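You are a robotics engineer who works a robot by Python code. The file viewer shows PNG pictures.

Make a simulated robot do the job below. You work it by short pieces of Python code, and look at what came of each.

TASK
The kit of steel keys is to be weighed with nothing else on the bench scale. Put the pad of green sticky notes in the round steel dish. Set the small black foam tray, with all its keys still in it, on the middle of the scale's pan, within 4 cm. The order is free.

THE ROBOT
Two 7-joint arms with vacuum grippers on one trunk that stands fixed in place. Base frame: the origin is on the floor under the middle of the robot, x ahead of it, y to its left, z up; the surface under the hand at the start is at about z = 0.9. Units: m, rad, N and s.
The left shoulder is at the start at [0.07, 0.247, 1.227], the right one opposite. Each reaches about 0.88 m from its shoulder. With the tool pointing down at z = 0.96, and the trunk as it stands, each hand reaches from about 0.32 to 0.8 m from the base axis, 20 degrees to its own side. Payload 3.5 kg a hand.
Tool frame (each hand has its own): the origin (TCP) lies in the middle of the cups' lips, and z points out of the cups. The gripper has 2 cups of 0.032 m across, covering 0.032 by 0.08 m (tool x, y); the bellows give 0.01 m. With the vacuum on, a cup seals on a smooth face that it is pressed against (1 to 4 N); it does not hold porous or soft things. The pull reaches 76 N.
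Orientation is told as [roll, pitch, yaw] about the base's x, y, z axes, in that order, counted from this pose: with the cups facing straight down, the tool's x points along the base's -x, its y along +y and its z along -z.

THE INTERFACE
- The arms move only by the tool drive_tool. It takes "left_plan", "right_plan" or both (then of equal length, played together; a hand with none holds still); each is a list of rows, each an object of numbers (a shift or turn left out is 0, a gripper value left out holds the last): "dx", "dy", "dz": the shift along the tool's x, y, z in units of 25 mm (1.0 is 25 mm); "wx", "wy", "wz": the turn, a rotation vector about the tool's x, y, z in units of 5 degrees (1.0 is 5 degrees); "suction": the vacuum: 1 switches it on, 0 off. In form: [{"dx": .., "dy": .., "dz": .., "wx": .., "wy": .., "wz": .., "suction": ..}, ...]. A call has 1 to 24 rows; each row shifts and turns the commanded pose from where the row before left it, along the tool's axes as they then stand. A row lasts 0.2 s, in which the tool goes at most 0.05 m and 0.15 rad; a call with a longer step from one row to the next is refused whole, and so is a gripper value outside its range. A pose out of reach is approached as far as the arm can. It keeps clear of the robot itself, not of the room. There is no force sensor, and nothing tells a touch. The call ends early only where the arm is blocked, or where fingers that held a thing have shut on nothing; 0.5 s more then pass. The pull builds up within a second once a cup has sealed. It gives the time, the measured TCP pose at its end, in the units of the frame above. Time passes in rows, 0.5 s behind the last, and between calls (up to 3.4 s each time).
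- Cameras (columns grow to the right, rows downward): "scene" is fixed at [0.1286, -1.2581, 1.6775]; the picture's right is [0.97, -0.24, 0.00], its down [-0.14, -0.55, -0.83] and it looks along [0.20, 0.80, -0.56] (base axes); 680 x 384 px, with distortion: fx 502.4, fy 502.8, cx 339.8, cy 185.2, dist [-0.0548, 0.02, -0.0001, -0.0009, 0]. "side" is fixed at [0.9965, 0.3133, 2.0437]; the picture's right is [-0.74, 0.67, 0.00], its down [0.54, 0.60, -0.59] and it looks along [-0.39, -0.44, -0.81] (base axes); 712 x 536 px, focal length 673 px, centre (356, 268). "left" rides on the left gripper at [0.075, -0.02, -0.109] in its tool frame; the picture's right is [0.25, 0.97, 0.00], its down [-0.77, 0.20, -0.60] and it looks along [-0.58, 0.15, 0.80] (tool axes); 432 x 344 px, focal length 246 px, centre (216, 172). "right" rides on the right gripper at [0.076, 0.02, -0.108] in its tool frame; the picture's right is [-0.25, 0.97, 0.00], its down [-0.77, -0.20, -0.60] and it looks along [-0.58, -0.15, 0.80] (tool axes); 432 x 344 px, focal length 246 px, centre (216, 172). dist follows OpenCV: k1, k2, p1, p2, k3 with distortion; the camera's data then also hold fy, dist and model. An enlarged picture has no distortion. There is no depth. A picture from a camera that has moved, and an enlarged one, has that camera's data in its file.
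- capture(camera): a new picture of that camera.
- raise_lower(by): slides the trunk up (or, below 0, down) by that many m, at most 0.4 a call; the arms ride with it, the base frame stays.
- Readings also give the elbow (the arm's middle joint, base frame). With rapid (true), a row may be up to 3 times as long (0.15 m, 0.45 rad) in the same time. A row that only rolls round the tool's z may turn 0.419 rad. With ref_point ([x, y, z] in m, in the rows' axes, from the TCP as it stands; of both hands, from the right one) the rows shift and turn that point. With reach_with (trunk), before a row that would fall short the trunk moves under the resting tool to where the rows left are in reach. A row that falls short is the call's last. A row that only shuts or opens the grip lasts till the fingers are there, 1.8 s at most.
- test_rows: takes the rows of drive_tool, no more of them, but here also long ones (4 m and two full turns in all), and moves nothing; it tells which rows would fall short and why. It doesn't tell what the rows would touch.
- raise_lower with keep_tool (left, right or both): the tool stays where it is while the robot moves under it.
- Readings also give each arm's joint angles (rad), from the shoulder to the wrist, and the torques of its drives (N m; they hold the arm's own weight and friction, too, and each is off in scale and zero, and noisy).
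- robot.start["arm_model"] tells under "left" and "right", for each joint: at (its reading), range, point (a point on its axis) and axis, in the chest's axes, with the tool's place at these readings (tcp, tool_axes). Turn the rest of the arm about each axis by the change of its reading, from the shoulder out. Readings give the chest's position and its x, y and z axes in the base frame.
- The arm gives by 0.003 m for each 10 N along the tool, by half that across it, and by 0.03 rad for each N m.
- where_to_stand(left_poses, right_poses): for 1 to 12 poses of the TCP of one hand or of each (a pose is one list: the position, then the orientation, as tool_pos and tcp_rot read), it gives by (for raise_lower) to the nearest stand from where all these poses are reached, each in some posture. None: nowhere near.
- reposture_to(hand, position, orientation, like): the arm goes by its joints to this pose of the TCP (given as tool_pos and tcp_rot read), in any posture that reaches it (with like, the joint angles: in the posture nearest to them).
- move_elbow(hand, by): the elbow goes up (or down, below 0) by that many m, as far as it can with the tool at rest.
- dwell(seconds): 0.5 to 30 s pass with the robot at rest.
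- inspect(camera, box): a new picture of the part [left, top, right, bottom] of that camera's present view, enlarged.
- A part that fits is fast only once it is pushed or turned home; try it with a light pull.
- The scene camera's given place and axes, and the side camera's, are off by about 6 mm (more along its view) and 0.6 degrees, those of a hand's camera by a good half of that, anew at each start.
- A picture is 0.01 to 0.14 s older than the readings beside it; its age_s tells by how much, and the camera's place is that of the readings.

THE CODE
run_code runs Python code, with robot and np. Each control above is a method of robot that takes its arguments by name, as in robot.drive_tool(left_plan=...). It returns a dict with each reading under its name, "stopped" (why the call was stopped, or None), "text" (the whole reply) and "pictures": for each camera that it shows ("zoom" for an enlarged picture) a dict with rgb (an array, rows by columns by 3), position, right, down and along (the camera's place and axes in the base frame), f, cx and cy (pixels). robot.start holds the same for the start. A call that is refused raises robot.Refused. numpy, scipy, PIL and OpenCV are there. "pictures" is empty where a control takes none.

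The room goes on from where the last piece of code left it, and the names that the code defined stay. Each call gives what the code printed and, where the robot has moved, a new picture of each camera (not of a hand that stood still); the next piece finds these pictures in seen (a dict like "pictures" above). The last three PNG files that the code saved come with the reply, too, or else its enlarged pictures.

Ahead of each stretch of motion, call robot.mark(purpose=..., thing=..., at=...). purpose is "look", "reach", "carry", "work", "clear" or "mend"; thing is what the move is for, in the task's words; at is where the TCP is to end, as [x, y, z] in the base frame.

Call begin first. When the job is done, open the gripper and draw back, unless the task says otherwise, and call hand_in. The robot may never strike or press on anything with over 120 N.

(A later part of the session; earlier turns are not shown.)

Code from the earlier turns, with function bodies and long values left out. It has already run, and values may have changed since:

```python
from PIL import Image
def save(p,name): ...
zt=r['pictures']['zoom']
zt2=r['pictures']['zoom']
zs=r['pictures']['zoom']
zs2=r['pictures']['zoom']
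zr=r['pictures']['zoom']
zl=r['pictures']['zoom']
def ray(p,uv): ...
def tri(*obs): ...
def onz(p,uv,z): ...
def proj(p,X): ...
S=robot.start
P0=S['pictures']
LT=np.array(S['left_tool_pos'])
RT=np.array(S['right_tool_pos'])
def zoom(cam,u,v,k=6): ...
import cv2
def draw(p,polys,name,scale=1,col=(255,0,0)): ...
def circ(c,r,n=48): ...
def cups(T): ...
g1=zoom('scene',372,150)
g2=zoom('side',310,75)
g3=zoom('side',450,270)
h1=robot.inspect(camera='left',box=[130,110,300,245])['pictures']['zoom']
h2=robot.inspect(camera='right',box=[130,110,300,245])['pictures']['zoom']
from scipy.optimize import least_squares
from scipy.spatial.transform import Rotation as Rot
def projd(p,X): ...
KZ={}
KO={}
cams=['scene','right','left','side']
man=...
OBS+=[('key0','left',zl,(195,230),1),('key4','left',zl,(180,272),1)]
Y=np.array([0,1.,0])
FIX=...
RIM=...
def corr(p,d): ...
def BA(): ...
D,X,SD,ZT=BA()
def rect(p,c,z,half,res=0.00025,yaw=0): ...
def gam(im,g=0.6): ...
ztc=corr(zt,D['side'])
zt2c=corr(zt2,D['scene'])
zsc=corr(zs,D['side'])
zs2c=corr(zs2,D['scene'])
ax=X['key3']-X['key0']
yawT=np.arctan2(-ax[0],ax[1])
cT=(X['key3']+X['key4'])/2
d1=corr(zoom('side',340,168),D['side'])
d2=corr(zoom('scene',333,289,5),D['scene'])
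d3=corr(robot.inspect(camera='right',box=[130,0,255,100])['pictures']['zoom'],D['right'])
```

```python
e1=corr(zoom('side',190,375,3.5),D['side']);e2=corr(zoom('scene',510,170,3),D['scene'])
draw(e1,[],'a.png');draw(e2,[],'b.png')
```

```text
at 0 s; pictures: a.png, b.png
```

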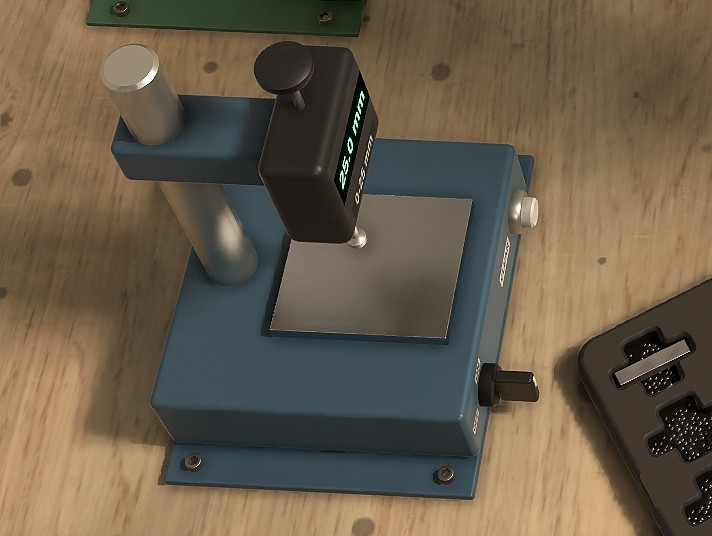

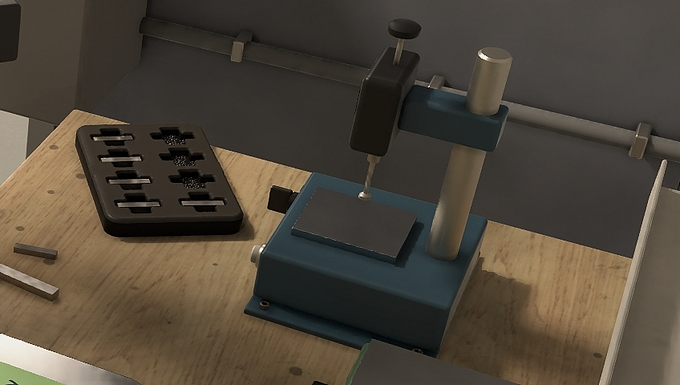

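```python
def fitc(obs,x0):
    f=lambda x:[np.linalg.norm(onz(p,uv,x[2])[:2]-x[:2])-x[3] for p,pts in obs for uv in pts]
    s=least_squares(f,x0);return s.x,np.abs(s.fun).max()
h=lambda L:[(u/2,v/2) for u,v in L]
print('bottom',fitc([(d1,[(197,305),(230,247),(290,210),(360,198.5),(430,211),(490,248),(521,305)]),(d2,[(190,212),(225,156),(280,126),(340,117),(400,126),(450,152),(491,215)]),(d3,h([(147,10),(200,125),(300,228),(450,275),(600,228),(700,115),(738,10)]))],[.29,-.53,.905,.06]))
print('rim',fitc([(d1,[(162,262),(220,166),(360,124),(495,167),(552,262),(360,405)]),(d2,[(157,185),(215,85),(340,48.5),(465,85),(522,180),(340,316)]),(d3,h([(52,10),(130,182),(280,315),(450,361),(620,310),(760,150),(808,10)]))],[.29,-.53,.94,.075]))
print('centre',tri((d1,(359,315)),(d2,(340,225))))
print('gauge knob',tri((e1,(283,66)),(e2,(404,26))),'button',tri((e1,(533,211)),(e2,(255,253))),'switch',tri((e1,(533,375)),(e2,(273,187))),'base corner',tri((e1,(514,146)),(e2,(263,252))),tri((e1,(470,420)),(e2,(313,174))))
ay=np.array([-np.sin(yawT),np.cos(yawT),0]);axx=np.array([np.cos(yawT),np.sin(yawT),0])
cTop=np.r_[cT[:2],0.920]+ay*0.0006
gT=cTop-ay*0.0225
cP=np.mean([X[f'pad{j}'] for j in range(4)],0);print(cP,gT)
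for poses in ([[*cP,0,0,0],[.291,-.533,.912,0,0,0]],[[*gT,0,0,yawT],[gT[0],gT[1],1.0,0,0,yawT]],[[*cP,0,0,0],[.291,-.533,.912,0,0,0],[*gT,0,0,yawT],[gT[0],gT[1],.98,0,0,yawT],[.453,-.427,.938,0,0,-0.8]]):
    print(robot.where_to_stand(right_poses=[[float(v) for v in p] for p in poses])['text'])
print(robot.where_to_stand(left_poses=[[float(v) for v in [*gT,0,0,yawT]]])['text'])
```

```text
bottom (array([ 0.2918, -0.5317,  0.9119,  0.0638]), np.float64(0.0007198597594566952))
rim (array([ 0.2919, -0.5319,  0.9413,  0.0753]), np.float64(0.0009509699738761562))
centre (array([ 0.2916, -0.5319,  0.9116]), [0.0001, 0.0001])
gauge knob (array([ 0.8405, -0.3027,  1.1524]), [0.0003, 0.0003]) button (array([ 0.7528, -0.2864,  0.9318]), [0.0004, 0.0004]) switch (array([ 0.8114, -0.2044,  0.9427]), [0.0008, 0.0008]) base corner (array([ 0.742 , -0.314 ,  0.9532]), [0.0009, 0.0009]) (array([ 0.8513, -0.2029,  0.9502]), [0.0018, 0.0018])
[ 0.4725 -0.4151  0.9276] [ 0.734  -0.1328  0.92  ]
by: 0.0
by: None
by: None
by: None
at 0 s; pictures: scene, side
```

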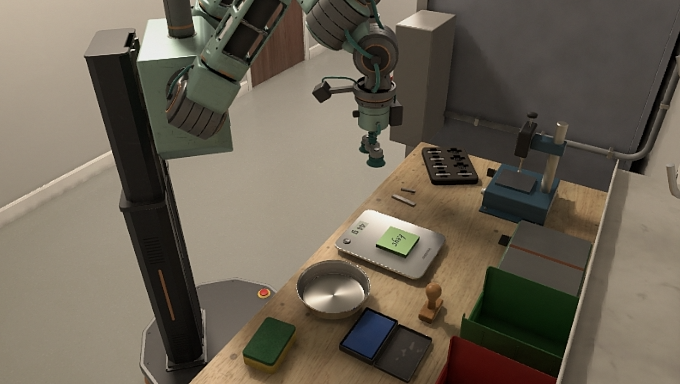

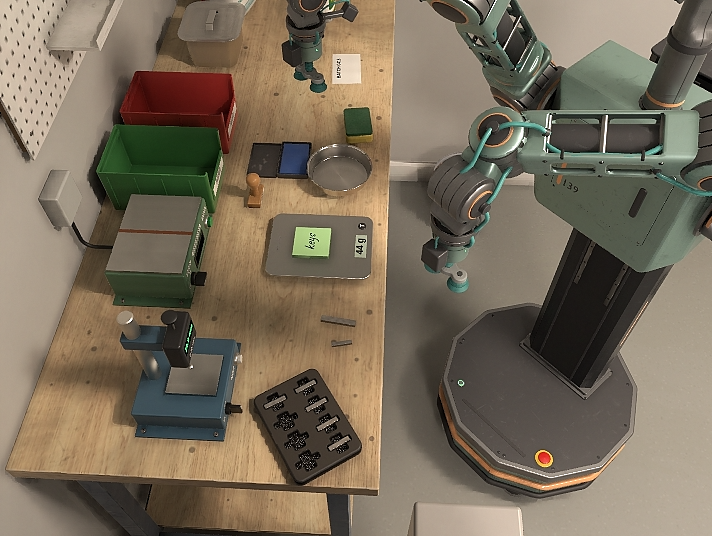

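```python
AM=S['arm_model']
R0=np.diag([-1.,1,-1])
def Rof(rpy): return Rot.from_euler('xyz',rpy).as_matrix()@R0
def fk(hand,q,chest=np.array([0,0,1.2275]),full=False):
    m=AM[hand];R=np.eye(3);t=np.zeros(3);pts=[]
    for i in range(7):
        a=np.array(m['axis'][i]);a/=np.linalg.norm(a);p=np.array(m['point'][i])
        pts.append(R@p+t+chest)
        Ri=Rot.from_rotvec(a*(q[i]-m['at'][i])).as_matrix()
        t=R@(p-Ri@p)+t;R=R@Ri
    P=R@np.array(m['tcp'])+t+chest;Rt=R@np.array(m['tool_axes']).T
    return (P,Rt,np.array(pts)) if full else (P,Rt)
def ik(hand,P,R,q0,cz=1.2275,mg=0.02):
    rg=np.array(AM[hand]['range'])
    def f(q):
        p,r=fk(hand,q,np.array([0,0,cz]));return np.r_[p-P,0.3*Rot.from_matrix(r@R.T).as_rotvec(),1e-4*(q-q0)]
    s=least_squares(f,np.clip(q0,rg[:,0]+mg+1e-3,rg[:,1]-mg-1e-3),bounds=(rg[:,0]+mg,rg[:,1]-mg))
    return s.x,np.linalg.norm(s.fun[:3]),np.linalg.norm(s.fun[3:6])/.3
pt=np.array(AM['right']['point']);print(np.linalg.norm(pt[3]-pt[1]),np.linalg.norm(pt[4]-pt[3]),np.linalg.norm(pt[5]-pt[4]))
q0=np.array(S['right_joint angles'])
for cz in [1.2275,1.2,1.17,1.14,1.11]:
    for z in [0.915,0.98]:
        print(cz,z,ik('right',np.r_[gT[:2],z],Rof([0,0,yawT]),q0,cz))
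for p in ([*gT,0,0,yawT],[gT[0],gT[1],.97,0,0,yawT],[gT[0]-.01,gT[1],.92,0,0,yawT],[gT[0]-.02,gT[1],.92,0,0,yawT],[gT[0]-.04,gT[1],.92,0,0,yawT]):
    print(np.array(p),robot.where_to_stand(right_poses=[[float(v) for v in p]])['text'])
def rows_from(P,R,poses):
    rows=[]
    for it in poses:
        p,r=it[0],it[1]
        d=R.T@(np.array(p)-P)/0.025;w=Rot.from_matrix(R.T@r).as_rotvec()/np.radians(5)
        row=dict(zip(['dx','dy','dz','wx','wy','wz'],[float(v) for v in np.r_[d,w]]))
        if len(it)>2: row['suction']=it[2]
        rows.append(row);P=np.array(p);R=r
    return rows
rr=rows_from(RT,Rof(S['right_tcp_rot']),[(cP,Rof([0,0,0])),([.292,-.532,.98],Rof([0,0,0])),(gT+[0,0,.06],Rof([0,0,yawT])),(gT-[0,0,.004],Rof([0,0,yawT]))])
print(robot.test_rows(right_plan=rr))
```

```text
0.3586088398241181 0.25789358270418433 0.07768558424830184
1.2275 0.915 (array([ 1.6144, -0.1642, -0.0931,  0.4601, -0.2436, -1.1429,  0.5907]), np.float64(4.267818201173822e-07), np.float64(9.481198518135776e-07))
1.2275 0.98 (array([ 1.7704, -0.1652, -0.0928,  0.5832, -0.32  , -1.1676,  0.6479]), np.float64(2.820792931314141e-07), np.float64(6.725518926377627e-07))
1.2 0.915 (array([ 1.6874, -0.1659, -0.0995,  0.527 , -0.2888, -1.144 ,  0.6258]), np.float64(3.3609654052540066e-07), np.float64(7.684394089629525e-07))
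1.2 0.98 (array([ 1.8227, -0.1624, -0.0797,  0.6064, -0.3271, -1.1966,  0.6519]), np.float64(2.673159808083158e-07), np.float64(6.387038342174621e-07))
1.17 0.915 (array([ 1.755 , -0.1657, -0.0952,  0.5745, -0.3159, -1.1613,  0.6453]), np.float64(2.890265450686315e-07), np.float64(6.857457354421908e-07))
1.17 0.98 (array([ 1.8727, -0.1575, -0.0596,  0.617 , -0.3222, -1.2376,  0.6469]), np.float64(2.59050922236239e-07), np.float64(6.32433421773547e-07))
1.14 0.915 (array([ 1.8137, -0.163 , -0.0825,  0.6032, -0.3267, -1.1907,  0.6519]), np.float64(2.6598641807492286e-07), np.float64(6.484554649476094e-07))
1.14 0.98 (array([ 1.9153, -0.1516, -0.0348,  0.6128, -0.3045, -1.2873,  0.6326]), np.float64(2.6569550965390755e-07), np.float64(6.38250012448008e-07))
1.11 0.915 (array([ 1.8648, -0.1584, -0.0633,  0.6162, -0.3239, -1.2302,  0.6483]), np.float64(2.630609001849266e-07), np.float64(6.266515814246399e-07))
1.11 0.98 (array([ 1.9501, -0.1458, -0.007 ,  0.593 , -0.2741, -1.3455,  0.6089]), np.float64(2.7512506875828105e-07), np.float64(6.769991370076602e-07))
[ 0.734  -0.1328  0.92    0.      0.     -0.2084] by: None
[ 0.734  -0.1328  0.97    0.      0.     -0.2084] by: None
[ 0.724  -0.1328  0.92    0.      0.     -0.2084] by: None
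[ 0.714  -0.1328  0.92    0.      0.     -0.2084] by: -0.1
[ 0.694  -0.1328  0.92    0.      0.     -0.2084] by: -0.1
{'stopped': None, 'text': 'every row is in reach', 'every row is in reach': '', 'pictures': {}}
at 0 s; pictures: scene, side
```

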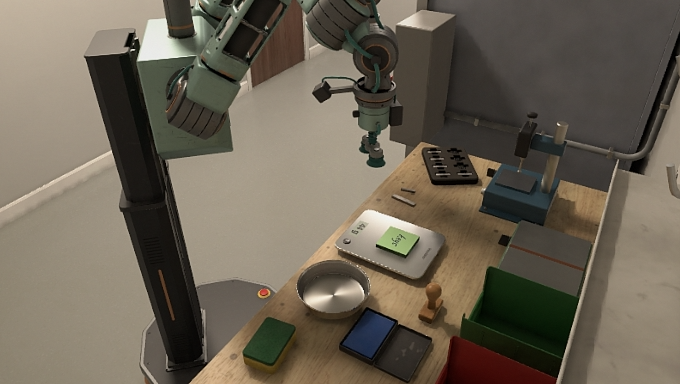

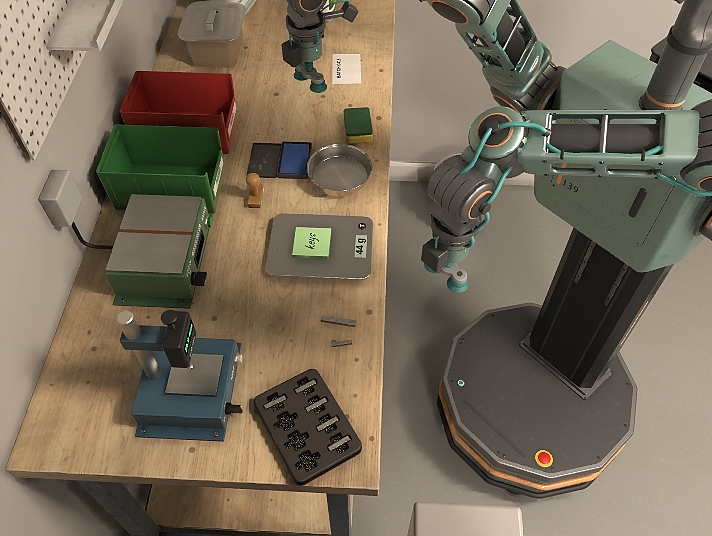

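```python
from math import comb
def bez(ctrl,n=400):
    c=np.array(ctrl,float);k=len(c)-1;t=np.linspace(0,1,n)[:,None]
    return sum(comb(k,i)*t**i*(1-t)**(k-i)*c[i] for i in range(k+1))
def timed(path,vmax=0.22,a0=0.4,a1=0.25):
    s=np.r_[0,np.cumsum(np.linalg.norm(np.diff(path,axis=0),axis=1))];L=s[-1]
    sm=(s[1:]+s[:-1])/2
    v=np.minimum(vmax,np.minimum(np.sqrt(2*a0*sm),np.sqrt(2*a1*(L-sm))))+1e-9
    t=np.r_[0,np.cumsum(np.diff(s)/v)];n=int(np.ceil(t[-1]/0.2))
    si=np.interp(np.arange(1,n+1)/n*t[-1],t,s)
    return np.c_[[np.interp(si,s,path[:,k]) for k in range(3)]].T,si/L
def plan(P,R,path,R1,turn=(0.05,0.85),**kw):
    pts,u=timed(path,**kw);w=Rot.from_matrix(R.T@R1).as_rotvec()
    f=np.clip((u-turn[0])/(turn[1]-turn[0]),0,1);f=f*f*(3-2*f)
    return [(p,R@Rot.from_rotvec(w*k).as_matrix()) for p,k in zip(pts,f)]
def cur(r): return np.array(r['right_tool_pos']),Rof(r['right_tcp_rot'])
cD=np.array([0.2918,-0.5318,0.9117])
yawS=np.radians(-45.6);sa=np.array([np.cos(yawS),np.sin(yawS),0]);sb=np.array([-np.sin(yawS),np.cos(yawS),0])
cS=np.array([0.4605,-0.402,0.918])
pT=cS+0.012*sa-0.0225*sb+[0,0,0.02]
Z=np.array([0,0,1.])
for ex in (0,0.005,0.01):
  rr=rows_from(*cur(S),[(cP,Rof([0,0,0])),(cP+.06*Z,Rof([0,0,0])),(cD+.07*Z,Rof([0,0,0])),(cD+.005*Z,Rof([0,0,0])),(cD+.08*Z,Rof([0,0,0])),(gT+[ex,0,.06],Rof([0,0,yawT])),(gT+[ex,0,-.006],Rof([0,0,yawT])),(gT+[ex,0,.05],Rof([0,0,yawT])),(pT+.04*Z,Rof([0,0,yawS])),(pT-.004*Z,Rof([0,0,yawS])),(pT+.18*Z,Rof([0,0,yawS]))])
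  print(robot.test_rows(right_plan=rr)['text'])
P,R=cur(S)
tgt=cP-0.004*Z
pl=plan(P,R,bez([P,np.r_[cP[:2],1.10],np.r_[cP[:2],1.04],tgt]),Rof([0,0,0]),a1=0.12)
print(np.array([p[0] for p in pl]))
print(robot.test_rows(right_plan=rows_from(P,R,pl))['text'])
```

```text
every row is in reach
every row is in reach
every row is in reach
[[ 0.3729 -0.515   1.2221]
 [ 0.386  -0.5018  1.2053]
 [ 0.4062 -0.4816  1.1777]
 [ 0.4266 -0.461   1.1458]
 [ 0.4447 -0.4429  1.1111]
 [ 0.4581 -0.4295  1.0758]
 [ 0.4661 -0.4214  1.0422]
 [ 0.4701 -0.4175  1.0119]
 [ 0.4717 -0.4158  0.9857]
 [ 0.4723 -0.4152  0.9641]
 [ 0.4724 -0.4151  0.9471]
 [ 0.4725 -0.4151  0.9347]
 [ 0.4725 -0.4151  0.9269]
 [ 0.4725 -0.4151  0.9236]]
every row is in reach
at 0 s; pictures: scene, side
```

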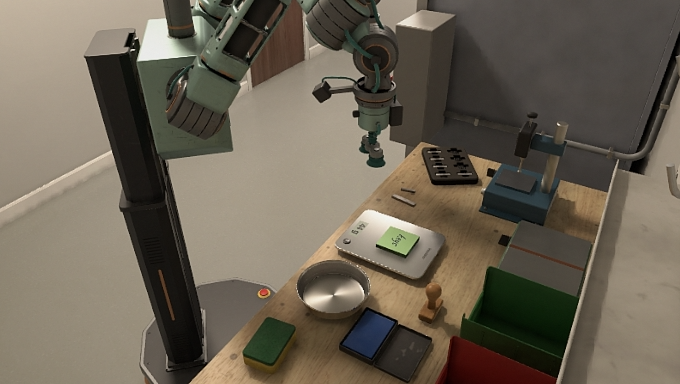

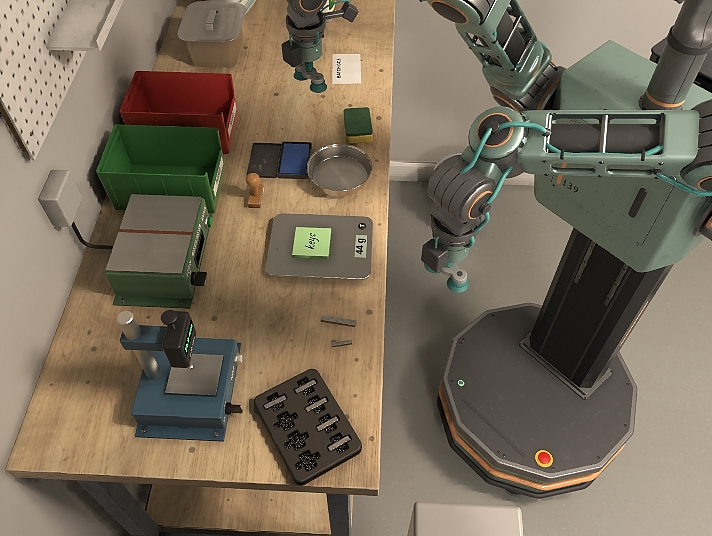

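```python
fl=lambda a:[float(v) for v in a]
robot.mark(purpose='reach',thing='pad of green sticky notes',at=fl(tgt))
rows=rows_from(P,R,pl);rows[-1]['suction']=1
r=robot.drive_tool(right_plan=rows);print(r['text'],r['stopped'])
CMD=(pl[-1][0],pl[-1][1])
def cupsR(P,R): 
    t=np.linspace(0,2*np.pi,48,endpoint=False)
    return [P+(R@np.c_[0.0163*np.cos(t),s*0.024+0.0163*np.sin(t),0*t].T).T for s in(-1,1)]
def look(cam,Xw,k,name,polys=[]):
    u,v=projd(corr(P0[cam],D[cam]),Xw);p=corr(zoom(cam,u,v,k),D[cam]);draw(p,polys,name);return p
look('side',cS,4.5,'a.png',cupsR(*cur(r)));look('scene',cS,4.5,'b.png',cupsR(*cur(r)))
```

```text
clock: 3.2
left_tool_pos: [0.4925, -0.0436, 1.2087]
left_tcp_rot: [0.0, 0.0, -0.001]
left_joint angles: [2.506, -0.141, 0.958, 1.445, 0.906, -1.007, 0.072]
left_joint torques: [13.88, 6.6, 3.03, -7.95, 0.1, -0.23, 0.03]
left_elbow: [0.2908, 0.1702, 1.5001]
right_tool_pos: [0.4729, -0.4138, 0.9252]
right_tcp_rot: [-0.002, 0.001, 0.0]
right_joint angles: [1.943, -0.175, -0.909, 1.859, -0.911, -0.199, -0.054]
right_joint torques: [-11.97, 3.96, 11.57, 3.18, 0.14, -0.05, 0.14]
right_elbow: [0.4122, -0.2088, 1.3401]
right joints allow a turn about the tool's z of: [3.316, -2.967]
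trunk travel left (down, up): [-0.723, 0.117]
chest position: [-0.0015, 0.0012, 1.2272]
chest axes: [[1.0, 0.0, 0.0004], [0.0, 1.0, -0.0006], [-0.0004, 0.0006, 1.0]] None
at 3 s; pictures: scene, right, side, a.png, b.png
```

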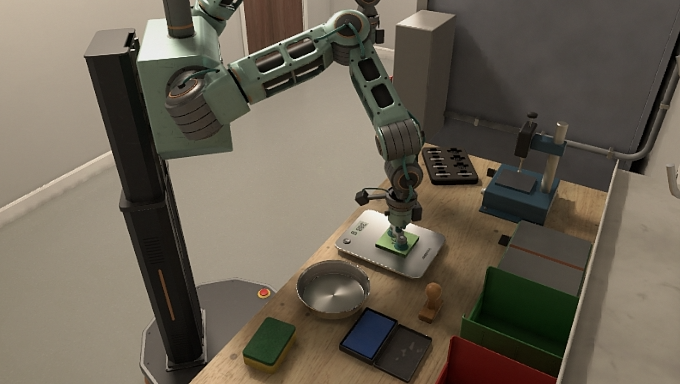

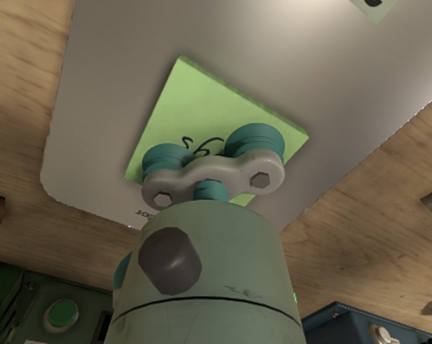

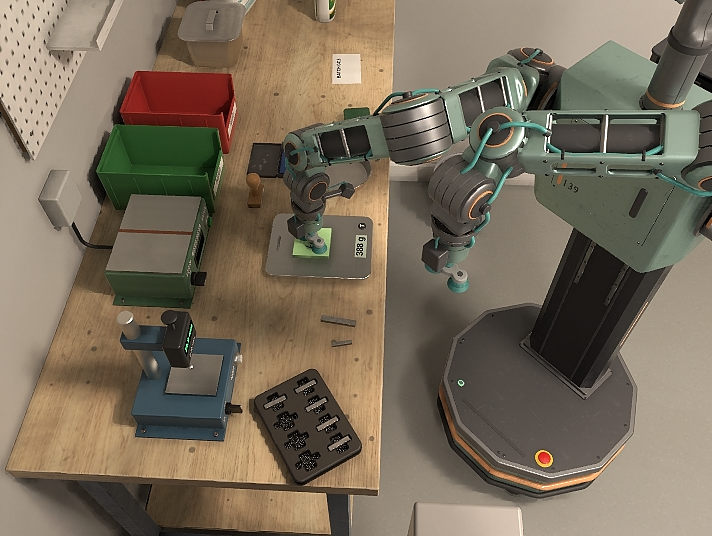

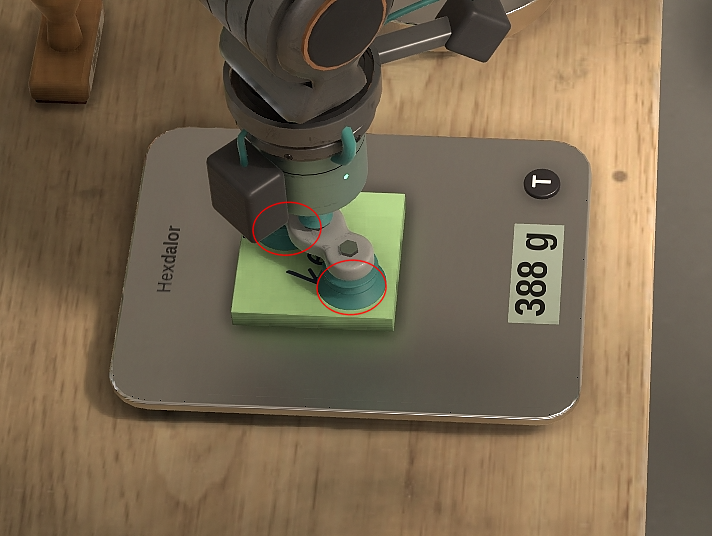

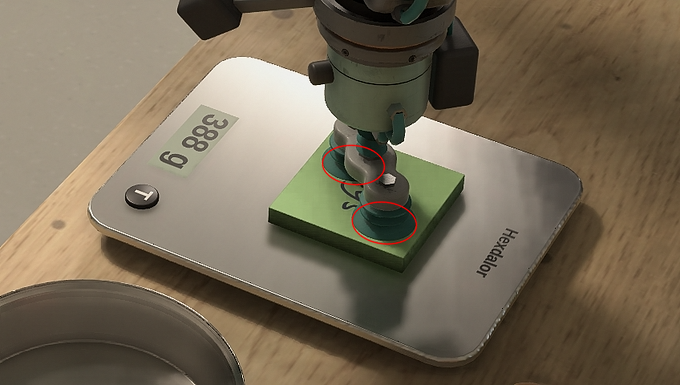

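```python
look('side',cS,4.5,'a.png')
h3=corr(robot.inspect(camera='right',box=[130,110,300,245])['pictures']['zoom'],D['right']);draw(h3,cupsR(*cur(r)),'b.png',2)
rc=robot.capture(camera='right');print(rc['text'])
```

```text
taken
at 3 s; pictures: a.png, b.png
```

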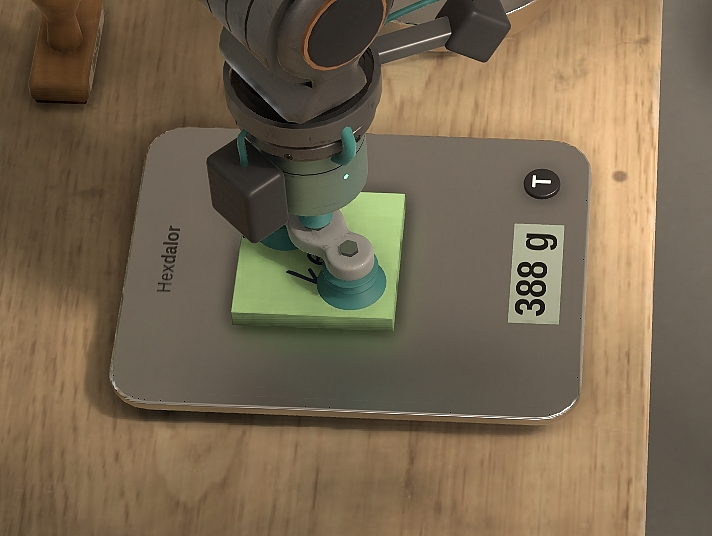

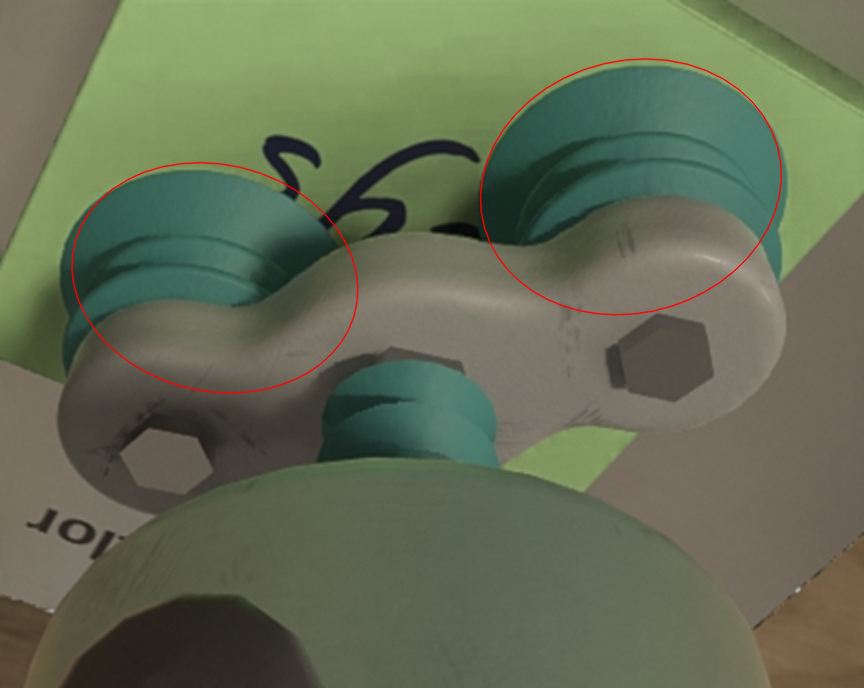

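```python
def go(poses,show=True):
    global CMD,r
    rows=rows_from(*CMD,poses)
    r=robot.drive_tool(right_plan=rows);CMD=(np.array(poses[-1][0]),poses[-1][1])
    if show: print('t',r['clock'],'cmd',CMD[0],'is',r['right_tool_pos'],r['right_tcp_rot'],'q',r['right_joint angles'],'stopped',r['stopped'])
    return r
P,R=CMD
p1=P-0.0015*Z
go([(p1,R,1),(p1,R),(p1,R)])
look('side',cS,4.5,'a.png')
up=np.r_[p1[:2],0.975]
robot.mark(purpose='carry',thing='pad of green sticky notes',at=fl(cD+0.009*Z))
go(plan(p1,R,bez([p1,up]),R,a0=0.2,a1=0.3))
look('side',cS,4.5,'b.png');look('scene',(cS+cD)/2+0.03*Z,3,'c.png')
```

```text
t 3.9 cmd [ 0.4725 -0.4151  0.9221] is [0.4729, -0.4138, 0.9248] [-0.002, 0.001, 0.0] q [1.943, -0.175, -0.909, 1.859, -0.911, -0.199, -0.056] stopped None
t 5.4 cmd [ 0.4725 -0.4151  0.975 ] is [0.4718, -0.415, 0.9758] [-0.001, 0.004, 0.0] q [2.051, -0.197, -0.951, 1.902, -0.941, -0.293, -0.077] stopped None
at 5 s; pictures: scene, right, side, a.png, b.png, c.png
```

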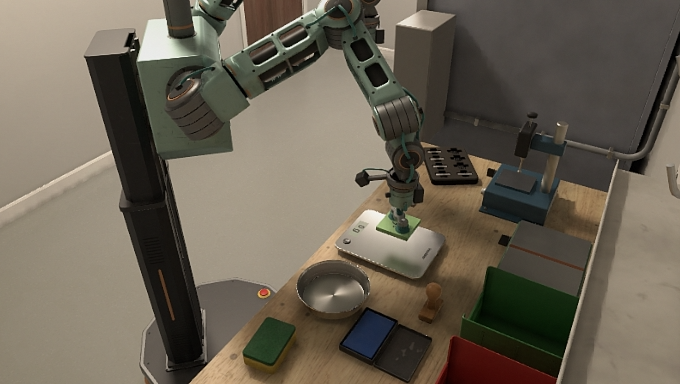

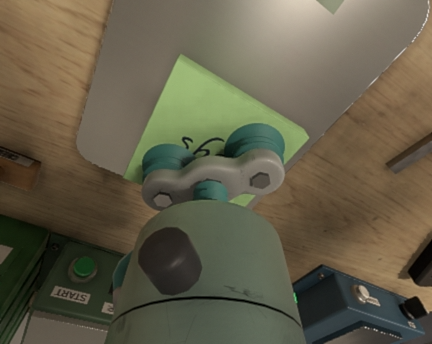

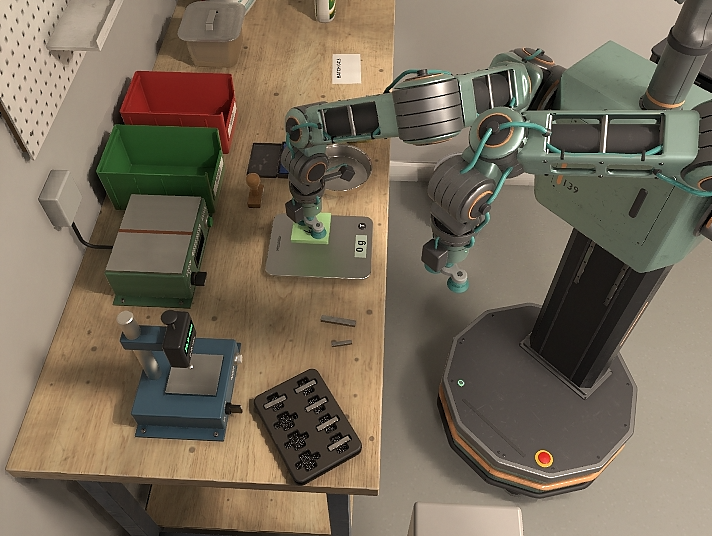

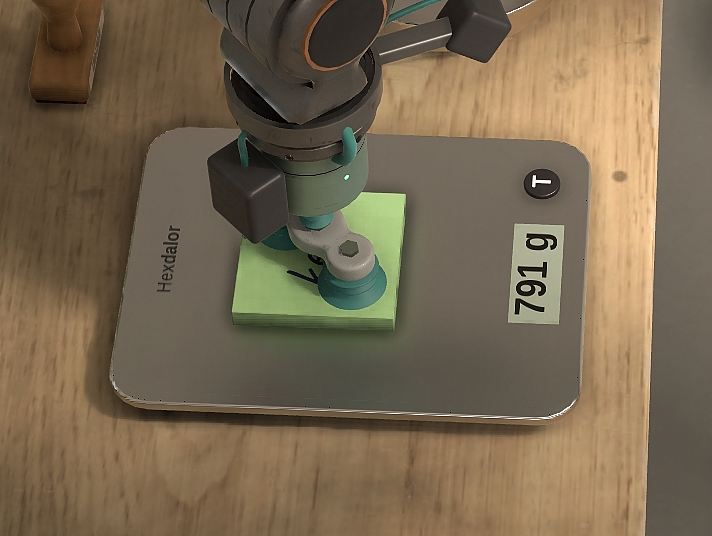

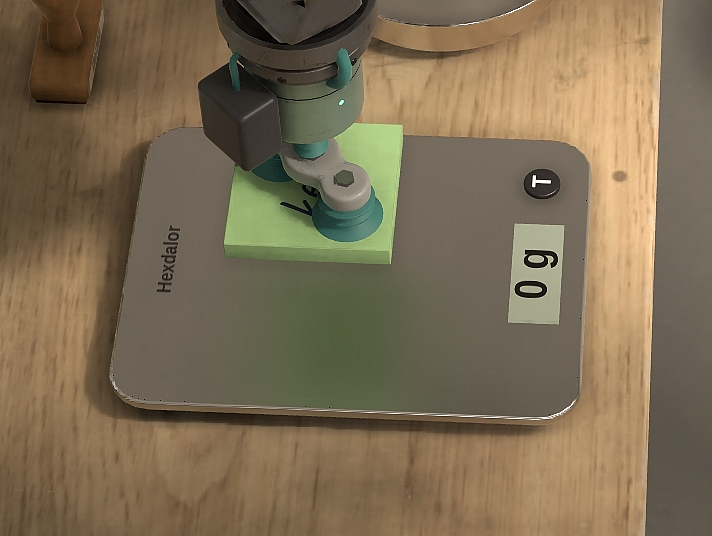

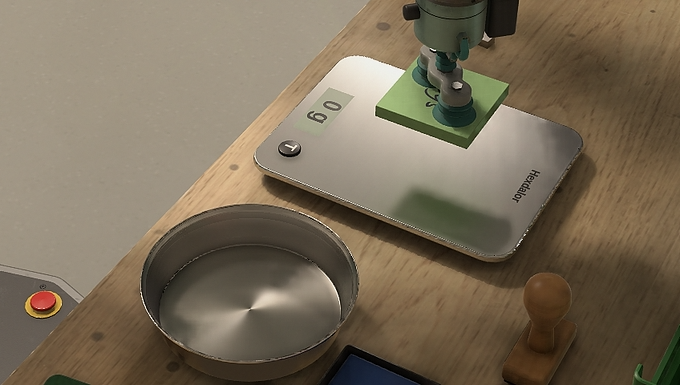

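```python
P,R=CMD
e=np.array([cD[0]+0.0004,cD[1]+0.001,0.9182])
pl=plan(P,R,bez([P,np.r_[(P[:2]+e[:2])/2,1.0],np.r_[e[:2],1.01],np.r_[e[:2],0.985],np.r_[e[:2],0.96],e]),R,vmax=0.18,a0=0.3,a1=0.1)
print(np.array([[np.linalg.norm(p[0][:2]-e[:2]),p[0][2]] for p in pl]).T)
go(pl)
look('side',cD,5,'a.png');look('scene',cD+0.01*Z,4.5,'b.png')
```

```text
[[0.2072 0.1897 0.1616 0.1278 0.094  0.0628 0.0353 0.0135 0.0028 0.0004
  0.     0.     0.     0.    ]
 [0.9766 0.9804 0.9858 0.9911 0.9947 0.9955 0.9926 0.983  0.966  0.9494
  0.9362 0.9266 0.9206 0.9182]]
t 8.4 cmd [ 0.2922 -0.5308  0.9182] is [0.2907, -0.5293, 0.9207] [-0.001, 0.004, 0.0] q [1.927, 0.202, -1.122, 2.142, -0.951, -0.037, -0.705] stopped None
at 8 s; pictures: scene, right, side, a.png, b.png
```

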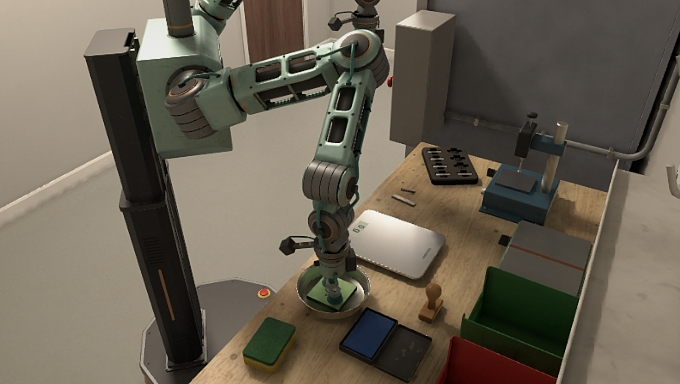

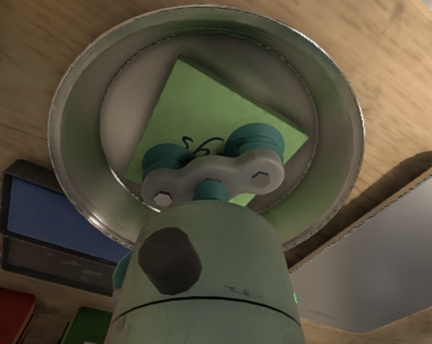

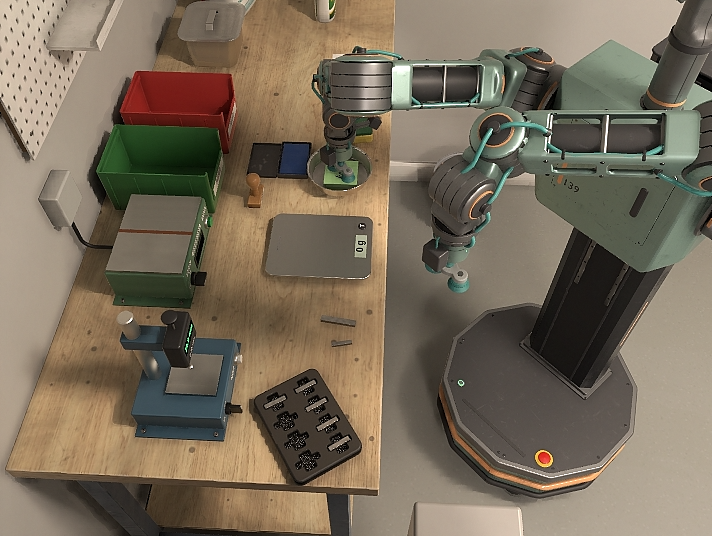

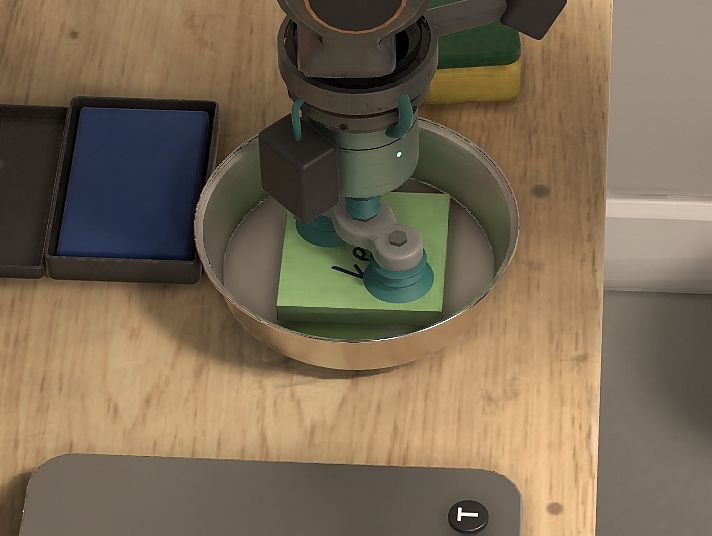

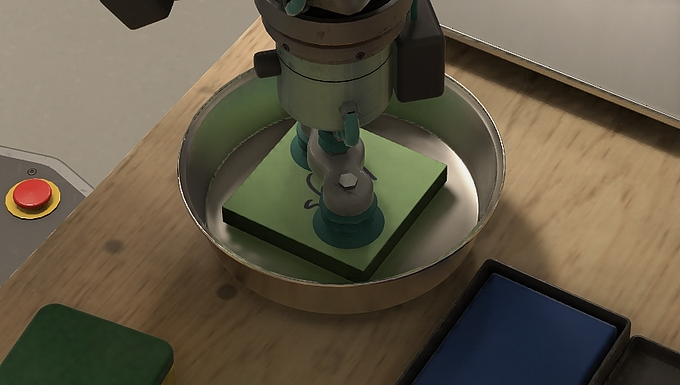

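```python
print(r['text'])
P,R=CMD
RTr=Rof([0,0,yawT])
hov=gT+0.04*Z
path=bez([P,P+0.09*Z,P+0.13*Z,np.r_[(P[:2]+hov[:2])/2,1.03],hov+0.07*Z,hov])
pl=plan(P,R,path,RTr,turn=(0.15,0.85),vmax=0.23,a0=0.3,a1=0.25)
print(len(pl),robot.test_rows(right_plan=rows_from(P,R,pl))['text'])
q=np.array(r['right_joint angles'])
_,_,Lp=fk('left',r['left_joint angles'],full=True)
Lcam=np.array([0.419,-0.065,1.317])
for p,Rr in pl:
    q,e1_,e2_=ik('right',p,Rr,q);pts=fk('right',q,full=True)[2]
    seg=np.vstack([np.linspace(pts[1],pts[3],30),np.linspace(pts[3],pts[4],30)])
    print(p,np.round(q,2),pts[3],[round(float(np.linalg.norm(seg-L,axis=1).min()),3) for L in (Lcam,Lp[4],Lp[5],LT)])
```

```text
clock: 8.4
left_tool_pos: [0.4927, -0.0439, 1.2075]
left_tcp_rot: [0.0, 0.0, -0.001]
left_joint angles: [2.503, -0.141, 0.96, 1.447, 0.904, -1.004, 0.073]
left_joint torques: [13.53, 6.69, 2.63, -8.19, 0.13, -0.06, -0.03]
left_elbow: [0.2954, 0.1734, 1.4983]
right_tool_pos: [0.2907, -0.5293, 0.9207]
right_tcp_rot: [-0.001, 0.004, 0.0]
right_joint angles: [1.927, 0.202, -1.122, 2.142, -0.951, -0.037, -0.705]
right_joint torques: [-3.0, 5.03, 12.38, 0.74, 0.12, 0.01, 0.09]
right_elbow: [0.3977, -0.343, 1.334]
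right joints allow a turn about the tool's z of: [3.84, -2.269]
trunk travel left (down, up): [-0.723, 0.117]
chest position: [0.0007, 0.0012, 1.2287]
chest axes: [[1.0, -0.0001, 0.0004], [0.0001, 1.0, -0.0009], [-0.0004, 0.0009, 1.0]]
19 every row is in reach
[ 0.2922 -0.5308  0.9256] [ 1.94  0.2  -1.14  2.14 -0.96 -0.05 -0.71] [ 0.3966 -0.3441  1.3384] [0.274, 0.321, 0.32, 0.338]
[ 0.2927 -0.5303  0.9445] [ 1.97  0.17 -1.18  2.16 -0.98 -0.09 -0.71] [ 0.394  -0.3368  1.3515] [0.269, 0.311, 0.312, 0.338]
[ 0.2983 -0.5253  0.9738] [ 2.03  0.12 -1.24  2.19 -1.   -0.16 -0.71] [ 0.3896 -0.3198  1.3724] [0.258, 0.29, 0.295, 0.335]
[ 0.321  -0.5049  1.0013] [ 2.08  0.02 -1.25  2.2  -1.01 -0.23 -0.63] [ 0.3857 -0.2838  1.3932] [0.232, 0.251, 0.262, 0.32]
[ 0.3528 -0.4762  1.0151] [ 2.11 -0.09 -1.21  2.19 -1.01 -0.27 -0.5 ] [ 0.3829 -0.2443  1.4024] [0.202, 0.212, 0.228, 0.299]
[ 0.386  -0.4463  1.0219] [ 2.13 -0.18 -1.15  2.15 -1.02 -0.3  -0.35] [ 0.3791 -0.2098  1.4053] [0.174, 0.18, 0.2, 0.281]
[ 0.4194 -0.4162  1.0254] [ 2.14 -0.26 -1.09  2.1  -1.03 -0.32 -0.18] [ 0.3744 -0.1815  1.4053] [0.153, 0.155, 0.181, 0.267]
[ 0.453  -0.386   1.0268] [ 2.15 -0.32 -1.03  2.02 -1.03 -0.35 -0.01] [ 0.3699 -0.1595  1.4036] [0.137, 0.137, 0.168, 0.257]
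[ 0.4865 -0.3557  1.0269] [ 2.15 -0.36 -0.96  1.93 -1.03 -0.38  0.16] [ 0.3665 -0.1439  1.4008] [0.126, 0.126, 0.161, 0.246]
[ 0.52   -0.3255  1.0258] [ 2.16 -0.38 -0.88  1.82 -1.01 -0.42  0.32] [ 0.3647 -0.1358  1.399 ] [0.121, 0.121, 0.157, 0.235]
[ 0.5536 -0.2953  1.0237] [ 2.15 -0.38 -0.8   1.7  -0.98 -0.47  0.48] [ 0.3656 -0.1341  1.3964] [0.116, 0.12, 0.155, 0.223]
[ 0.587  -0.2652  1.0205] [ 2.12 -0.38 -0.75  1.55 -0.98 -0.52  0.63] [ 0.3711 -0.134   1.3862] [0.106, 0.122, 0.148, 0.206]
[ 0.6204 -0.2351  1.0161] [ 2.08 -0.36 -0.68  1.38 -0.97 -0.59  0.77] [ 0.3796 -0.1406  1.374 ] [0.101, 0.129, 0.146, 0.192]
[ 0.6537 -0.2051  1.01  ] [ 2.03 -0.31 -0.6   1.18 -0.93 -0.69  0.89] [ 0.3912 -0.1537  1.3569] [0.101, 0.145, 0.149, 0.18]
[ 0.6855 -0.1765  1.0015] [ 1.95 -0.25 -0.49  0.95 -0.88 -0.83  0.98] [ 0.4053 -0.1721  1.3302] [0.109, 0.173, 0.164, 0.17]
[ 0.7103 -0.1541  0.9911] [ 1.85 -0.19 -0.37  0.73 -0.8  -0.99  1.  ] [ 0.4172 -0.1892  1.2958] [0.126, 0.207, 0.188, 0.161]
[ 0.7266 -0.1394  0.9786] [ 1.75 -0.16 -0.25  0.53 -0.68 -1.13  0.95] [ 0.4237 -0.1983  1.2595] [0.145, 0.239, 0.213, 0.154]
[ 0.7333 -0.1334  0.966 ] [ 1.68 -0.15 -0.19  0.43 -0.59 -1.19  0.89] [ 0.4253 -0.2001  1.2347] [0.158, 0.259, 0.23, 0.149]
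[ 0.734  -0.1328  0.96  ] [ 1.66 -0.15 -0.19  0.41 -0.58 -1.2   0.88] [ 0.4254 -0.2002  1.2281] [0.162, 0.265, 0.235, 0.149]
at 8 s; pictures: scene, side
```

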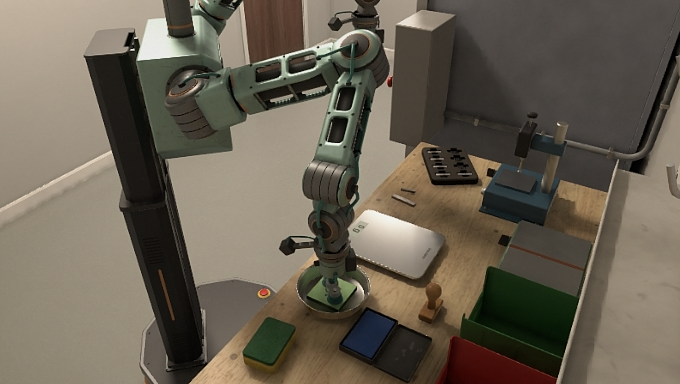

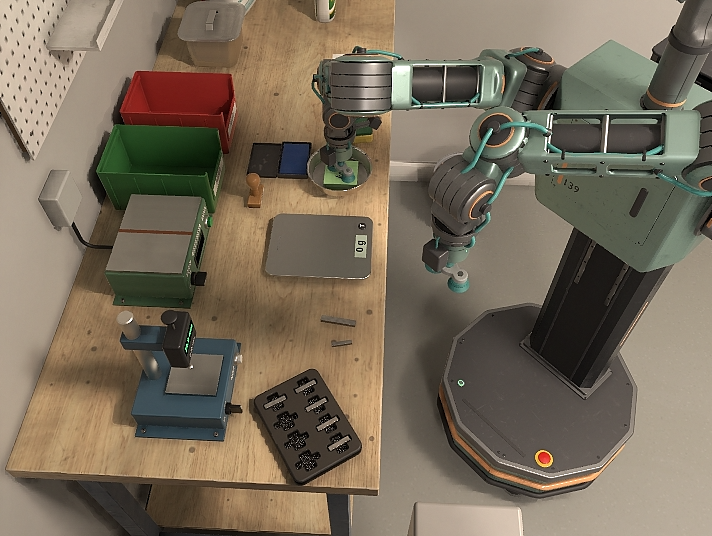

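```python
def simq(q,pl,verbose=False):
    m=[]
    for it in pl:
        q,_,_=ik('right',it[0],it[1],q);pts=fk('right',q,full=True)[2]
        seg=np.vstack([np.linspace(pts[1],pts[3],30),np.linspace(pts[3],pts[4],30)])
        m.append([np.linalg.norm(seg-L,axis=1).min() for L in (Lcam,Lp[4],Lp[5],LT)])
        if verbose: print(it[0],np.round(q,2),np.array(m[-1]))
    return q,np.min(m,0)
Ps,Rs=cur(S)
print(simq(q0,plan(Ps,Rs,bez([Ps,np.r_[cP[:2],1.10],np.r_[cP[:2],1.04],tgt]),Rof([0,0,0]))))
qn=np.array(r['right_joint angles'])
hov=gT+0.03*Z
for mid in ([.513,-.33,.97],[.60,-.42,.97],[.66,-.46,.97]):
    path=bez([P,P+0.08*Z,P+0.11*Z,mid,hov+0.035*Z,hov])
    pl=plan(P,R,path,RTr,turn=(0.15,0.85),vmax=0.23,a0=0.3,a1=0.25)
    print(mid,simq(qn,pl,mid[0]==.6),robot.test_rows(right_plan=rows_from(P,R,pl))['text'])
for z in (1.03,1.06,1.1,1.15):
    print(z,robot.test_rows(right_plan=rows_from(P,R,[(P+.1*Z,R),([.55,-.29,z],R),([.55,-.22,z],R),([.55,-.15,z],R),([.55,-.08,z],R)]))['text'])
```

```text
(array([ 1.916 , -0.1902, -0.9463,  1.8561, -0.9509, -0.1798, -0.0435]), array([0.1379, 0.1613, 0.1793, 0.2168]))
[0.513, -0.33, 0.97] (array([ 1.6548, -0.1524, -0.1769,  0.4323, -0.512 , -1.1768,  0.8241]), array([0.0883, 0.1254, 0.1459, 0.1456])) every row is in reach
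[ 0.2922 -0.5308  0.9253] [ 1.94  0.2  -1.14  2.14 -0.96 -0.05 -0.7 ] [0.2739 0.321  0.3198 0.3383]
[ 0.2931 -0.5304  0.9433] [ 1.97  0.18 -1.18  2.16 -0.98 -0.09 -0.71] [0.2692 0.3113 0.3118 0.3379]
[ 0.3034 -0.526   0.9697] [ 2.02  0.12 -1.22  2.17 -1.   -0.15 -0.69] [0.2572 0.2903 0.2943 0.3332]
[ 0.3352 -0.5101  0.9873] [ 2.05  0.04 -1.21  2.14 -1.   -0.21 -0.58] [0.2332 0.2577 0.2649 0.3165]
[ 0.3732 -0.4884  0.9931] [ 2.06 -0.04 -1.15  2.09 -1.   -0.24 -0.44] [0.2073 0.2279 0.2371 0.2963]
[ 0.4106 -0.4647  0.9944] [ 2.07 -0.11 -1.09  2.03 -0.99 -0.27 -0.29] [0.1846 0.204  0.2148 0.2788]
[ 0.447  -0.4395  0.9938] [ 2.07 -0.17 -1.03  1.96 -0.98 -0.3  -0.13] [0.1657 0.1854 0.1976 0.2647]
[ 0.4823 -0.413   0.9921] [ 2.07 -0.21 -0.97  1.87 -0.97 -0.33  0.02] [0.1506 0.1716 0.1848 0.2534]
[ 0.5167 -0.3852  0.9898] [ 2.08 -0.23 -0.89  1.78 -0.94 -0.37  0.17] [0.1417 0.1632 0.1775 0.2468]
[ 0.55   -0.3561  0.9872] [ 2.07 -0.25 -0.83  1.67 -0.92 -0.42  0.32] [0.1327 0.1579 0.1714 0.2359]
[ 0.5821 -0.3258  0.9843] [ 2.05 -0.26 -0.76  1.55 -0.9  -0.48  0.46] [0.1258 0.1565 0.1679 0.2237]
[ 0.6131 -0.2944  0.9812] [ 2.03 -0.26 -0.69  1.42 -0.88 -0.54  0.6 ] [0.121  0.1592 0.1668 0.2109]
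[ 0.6427 -0.2617  0.9779] [ 1.99 -0.25 -0.63  1.26 -0.87 -0.62  0.72] [0.1172 0.1664 0.1683 0.197 ]
[ 0.6708 -0.2277  0.9743] [ 1.94 -0.23 -0.55  1.09 -0.83 -0.72  0.82] [0.1187 0.1799 0.175  0.1845]
[ 0.6959 -0.1942  0.9701] [ 1.88 -0.2  -0.45  0.9  -0.79 -0.85  0.89] [0.1257 0.2002 0.1873 0.1727]
[ 0.7144 -0.1669  0.9657] [ 1.8  -0.17 -0.35  0.71 -0.72 -0.98  0.92] [0.1369 0.2232 0.2034 0.1626]
[ 0.7265 -0.1468  0.9607] [ 1.73 -0.15 -0.25  0.55 -0.63 -1.09  0.9 ] [0.1491 0.2449 0.2196 0.1541]
[ 0.7329 -0.1351  0.9547] [ 1.67 -0.15 -0.19  0.44 -0.56 -1.17  0.86] [0.1591 0.2614 0.2325 0.1481]
[ 0.734  -0.1328  0.95  ] [ 1.65 -0.15 -0.18  0.43 -0.51 -1.18  0.82] [0.1606 0.2643 0.235  0.1456]
[0.6, -0.42, 0.97] (array([ 1.6547, -0.1524, -0.177 ,  0.4322, -0.5121, -1.1769,  0.8242]), array([0.1172, 0.1565, 0.1668, 0.1456])) every row is in reach
[0.66, -0.46, 0.97] (array([ 1.6628, -0.155 , -0.17  ,  0.4497, -0.4884, -1.171 ,  0.8023]), array([0.1377, 0.1803, 0.1864, 0.1444])) every row is in reach
1.03 right hand would fall short: row 5 (row 5: the arm would meet the robot's body; short by 0.02 m and 0.0 rad; the last pose is in reach with the trunk moved by -0.4 m; with reach_with the robot looks for a place from which the rows are in reach)
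1.06 right hand would fall short: row 5 (row 5: the arm would meet the other arm; short by 0.023 m and 0.0 rad; the last pose is in reach with the trunk moved by -0.35 m; with reach_with the robot looks for a place from which the rows are in reach)
1.1 right hand would fall short: row 5 (row 5: the arm would meet the robot's body; short by 0.029 m and 0.0 rad; the last pose is in reach with the trunk moved by -0.35 m; with reach_with the robot looks for a place from which the rows are in reach)
1.15 right hand would fall short: row 5 (row 5: the arm would meet the robot's body; short by 0.023 m and 0.0 rad; the last pose is in reach with the trunk moved by -0.3 m; with reach_with the robot looks for a place from which the rows are in reach)
at 8 s; pictures: scene, side
```

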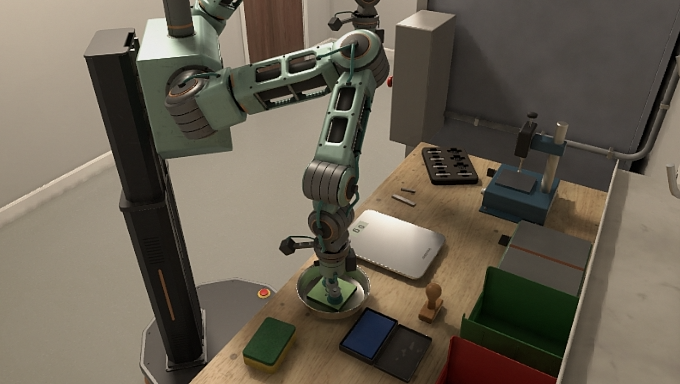

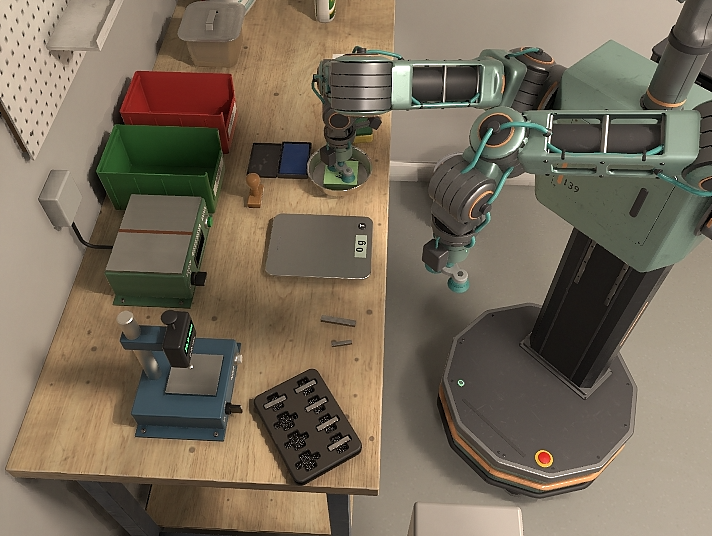

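```python
P,R=CMD
up=P+np.array([0.012,0.006,0.058])
robot.mark(purpose='clear',thing='pad of green sticky notes',at=fl(up))
go([(P,R,0),(P,R),(P,R)]+plan(P,R,bez([P,P+0.03*Z,P+0.045*Z,up]),R,a0=0.2,a1=0.3))
look('side',cD,5,'a.png');look('scene',cD+0.02*Z,4,'b.png')
```

```text
t 10.8 cmd [ 0.3042 -0.5248  0.9762] is [0.3044, -0.525, 0.9757] [-0.001, 0.004, 0.0] q [2.053, 0.119, -1.213, 2.182, -0.963, -0.171, -0.695] stopped None
at 11 s; pictures: scene, right, side, a.png, b.png
```

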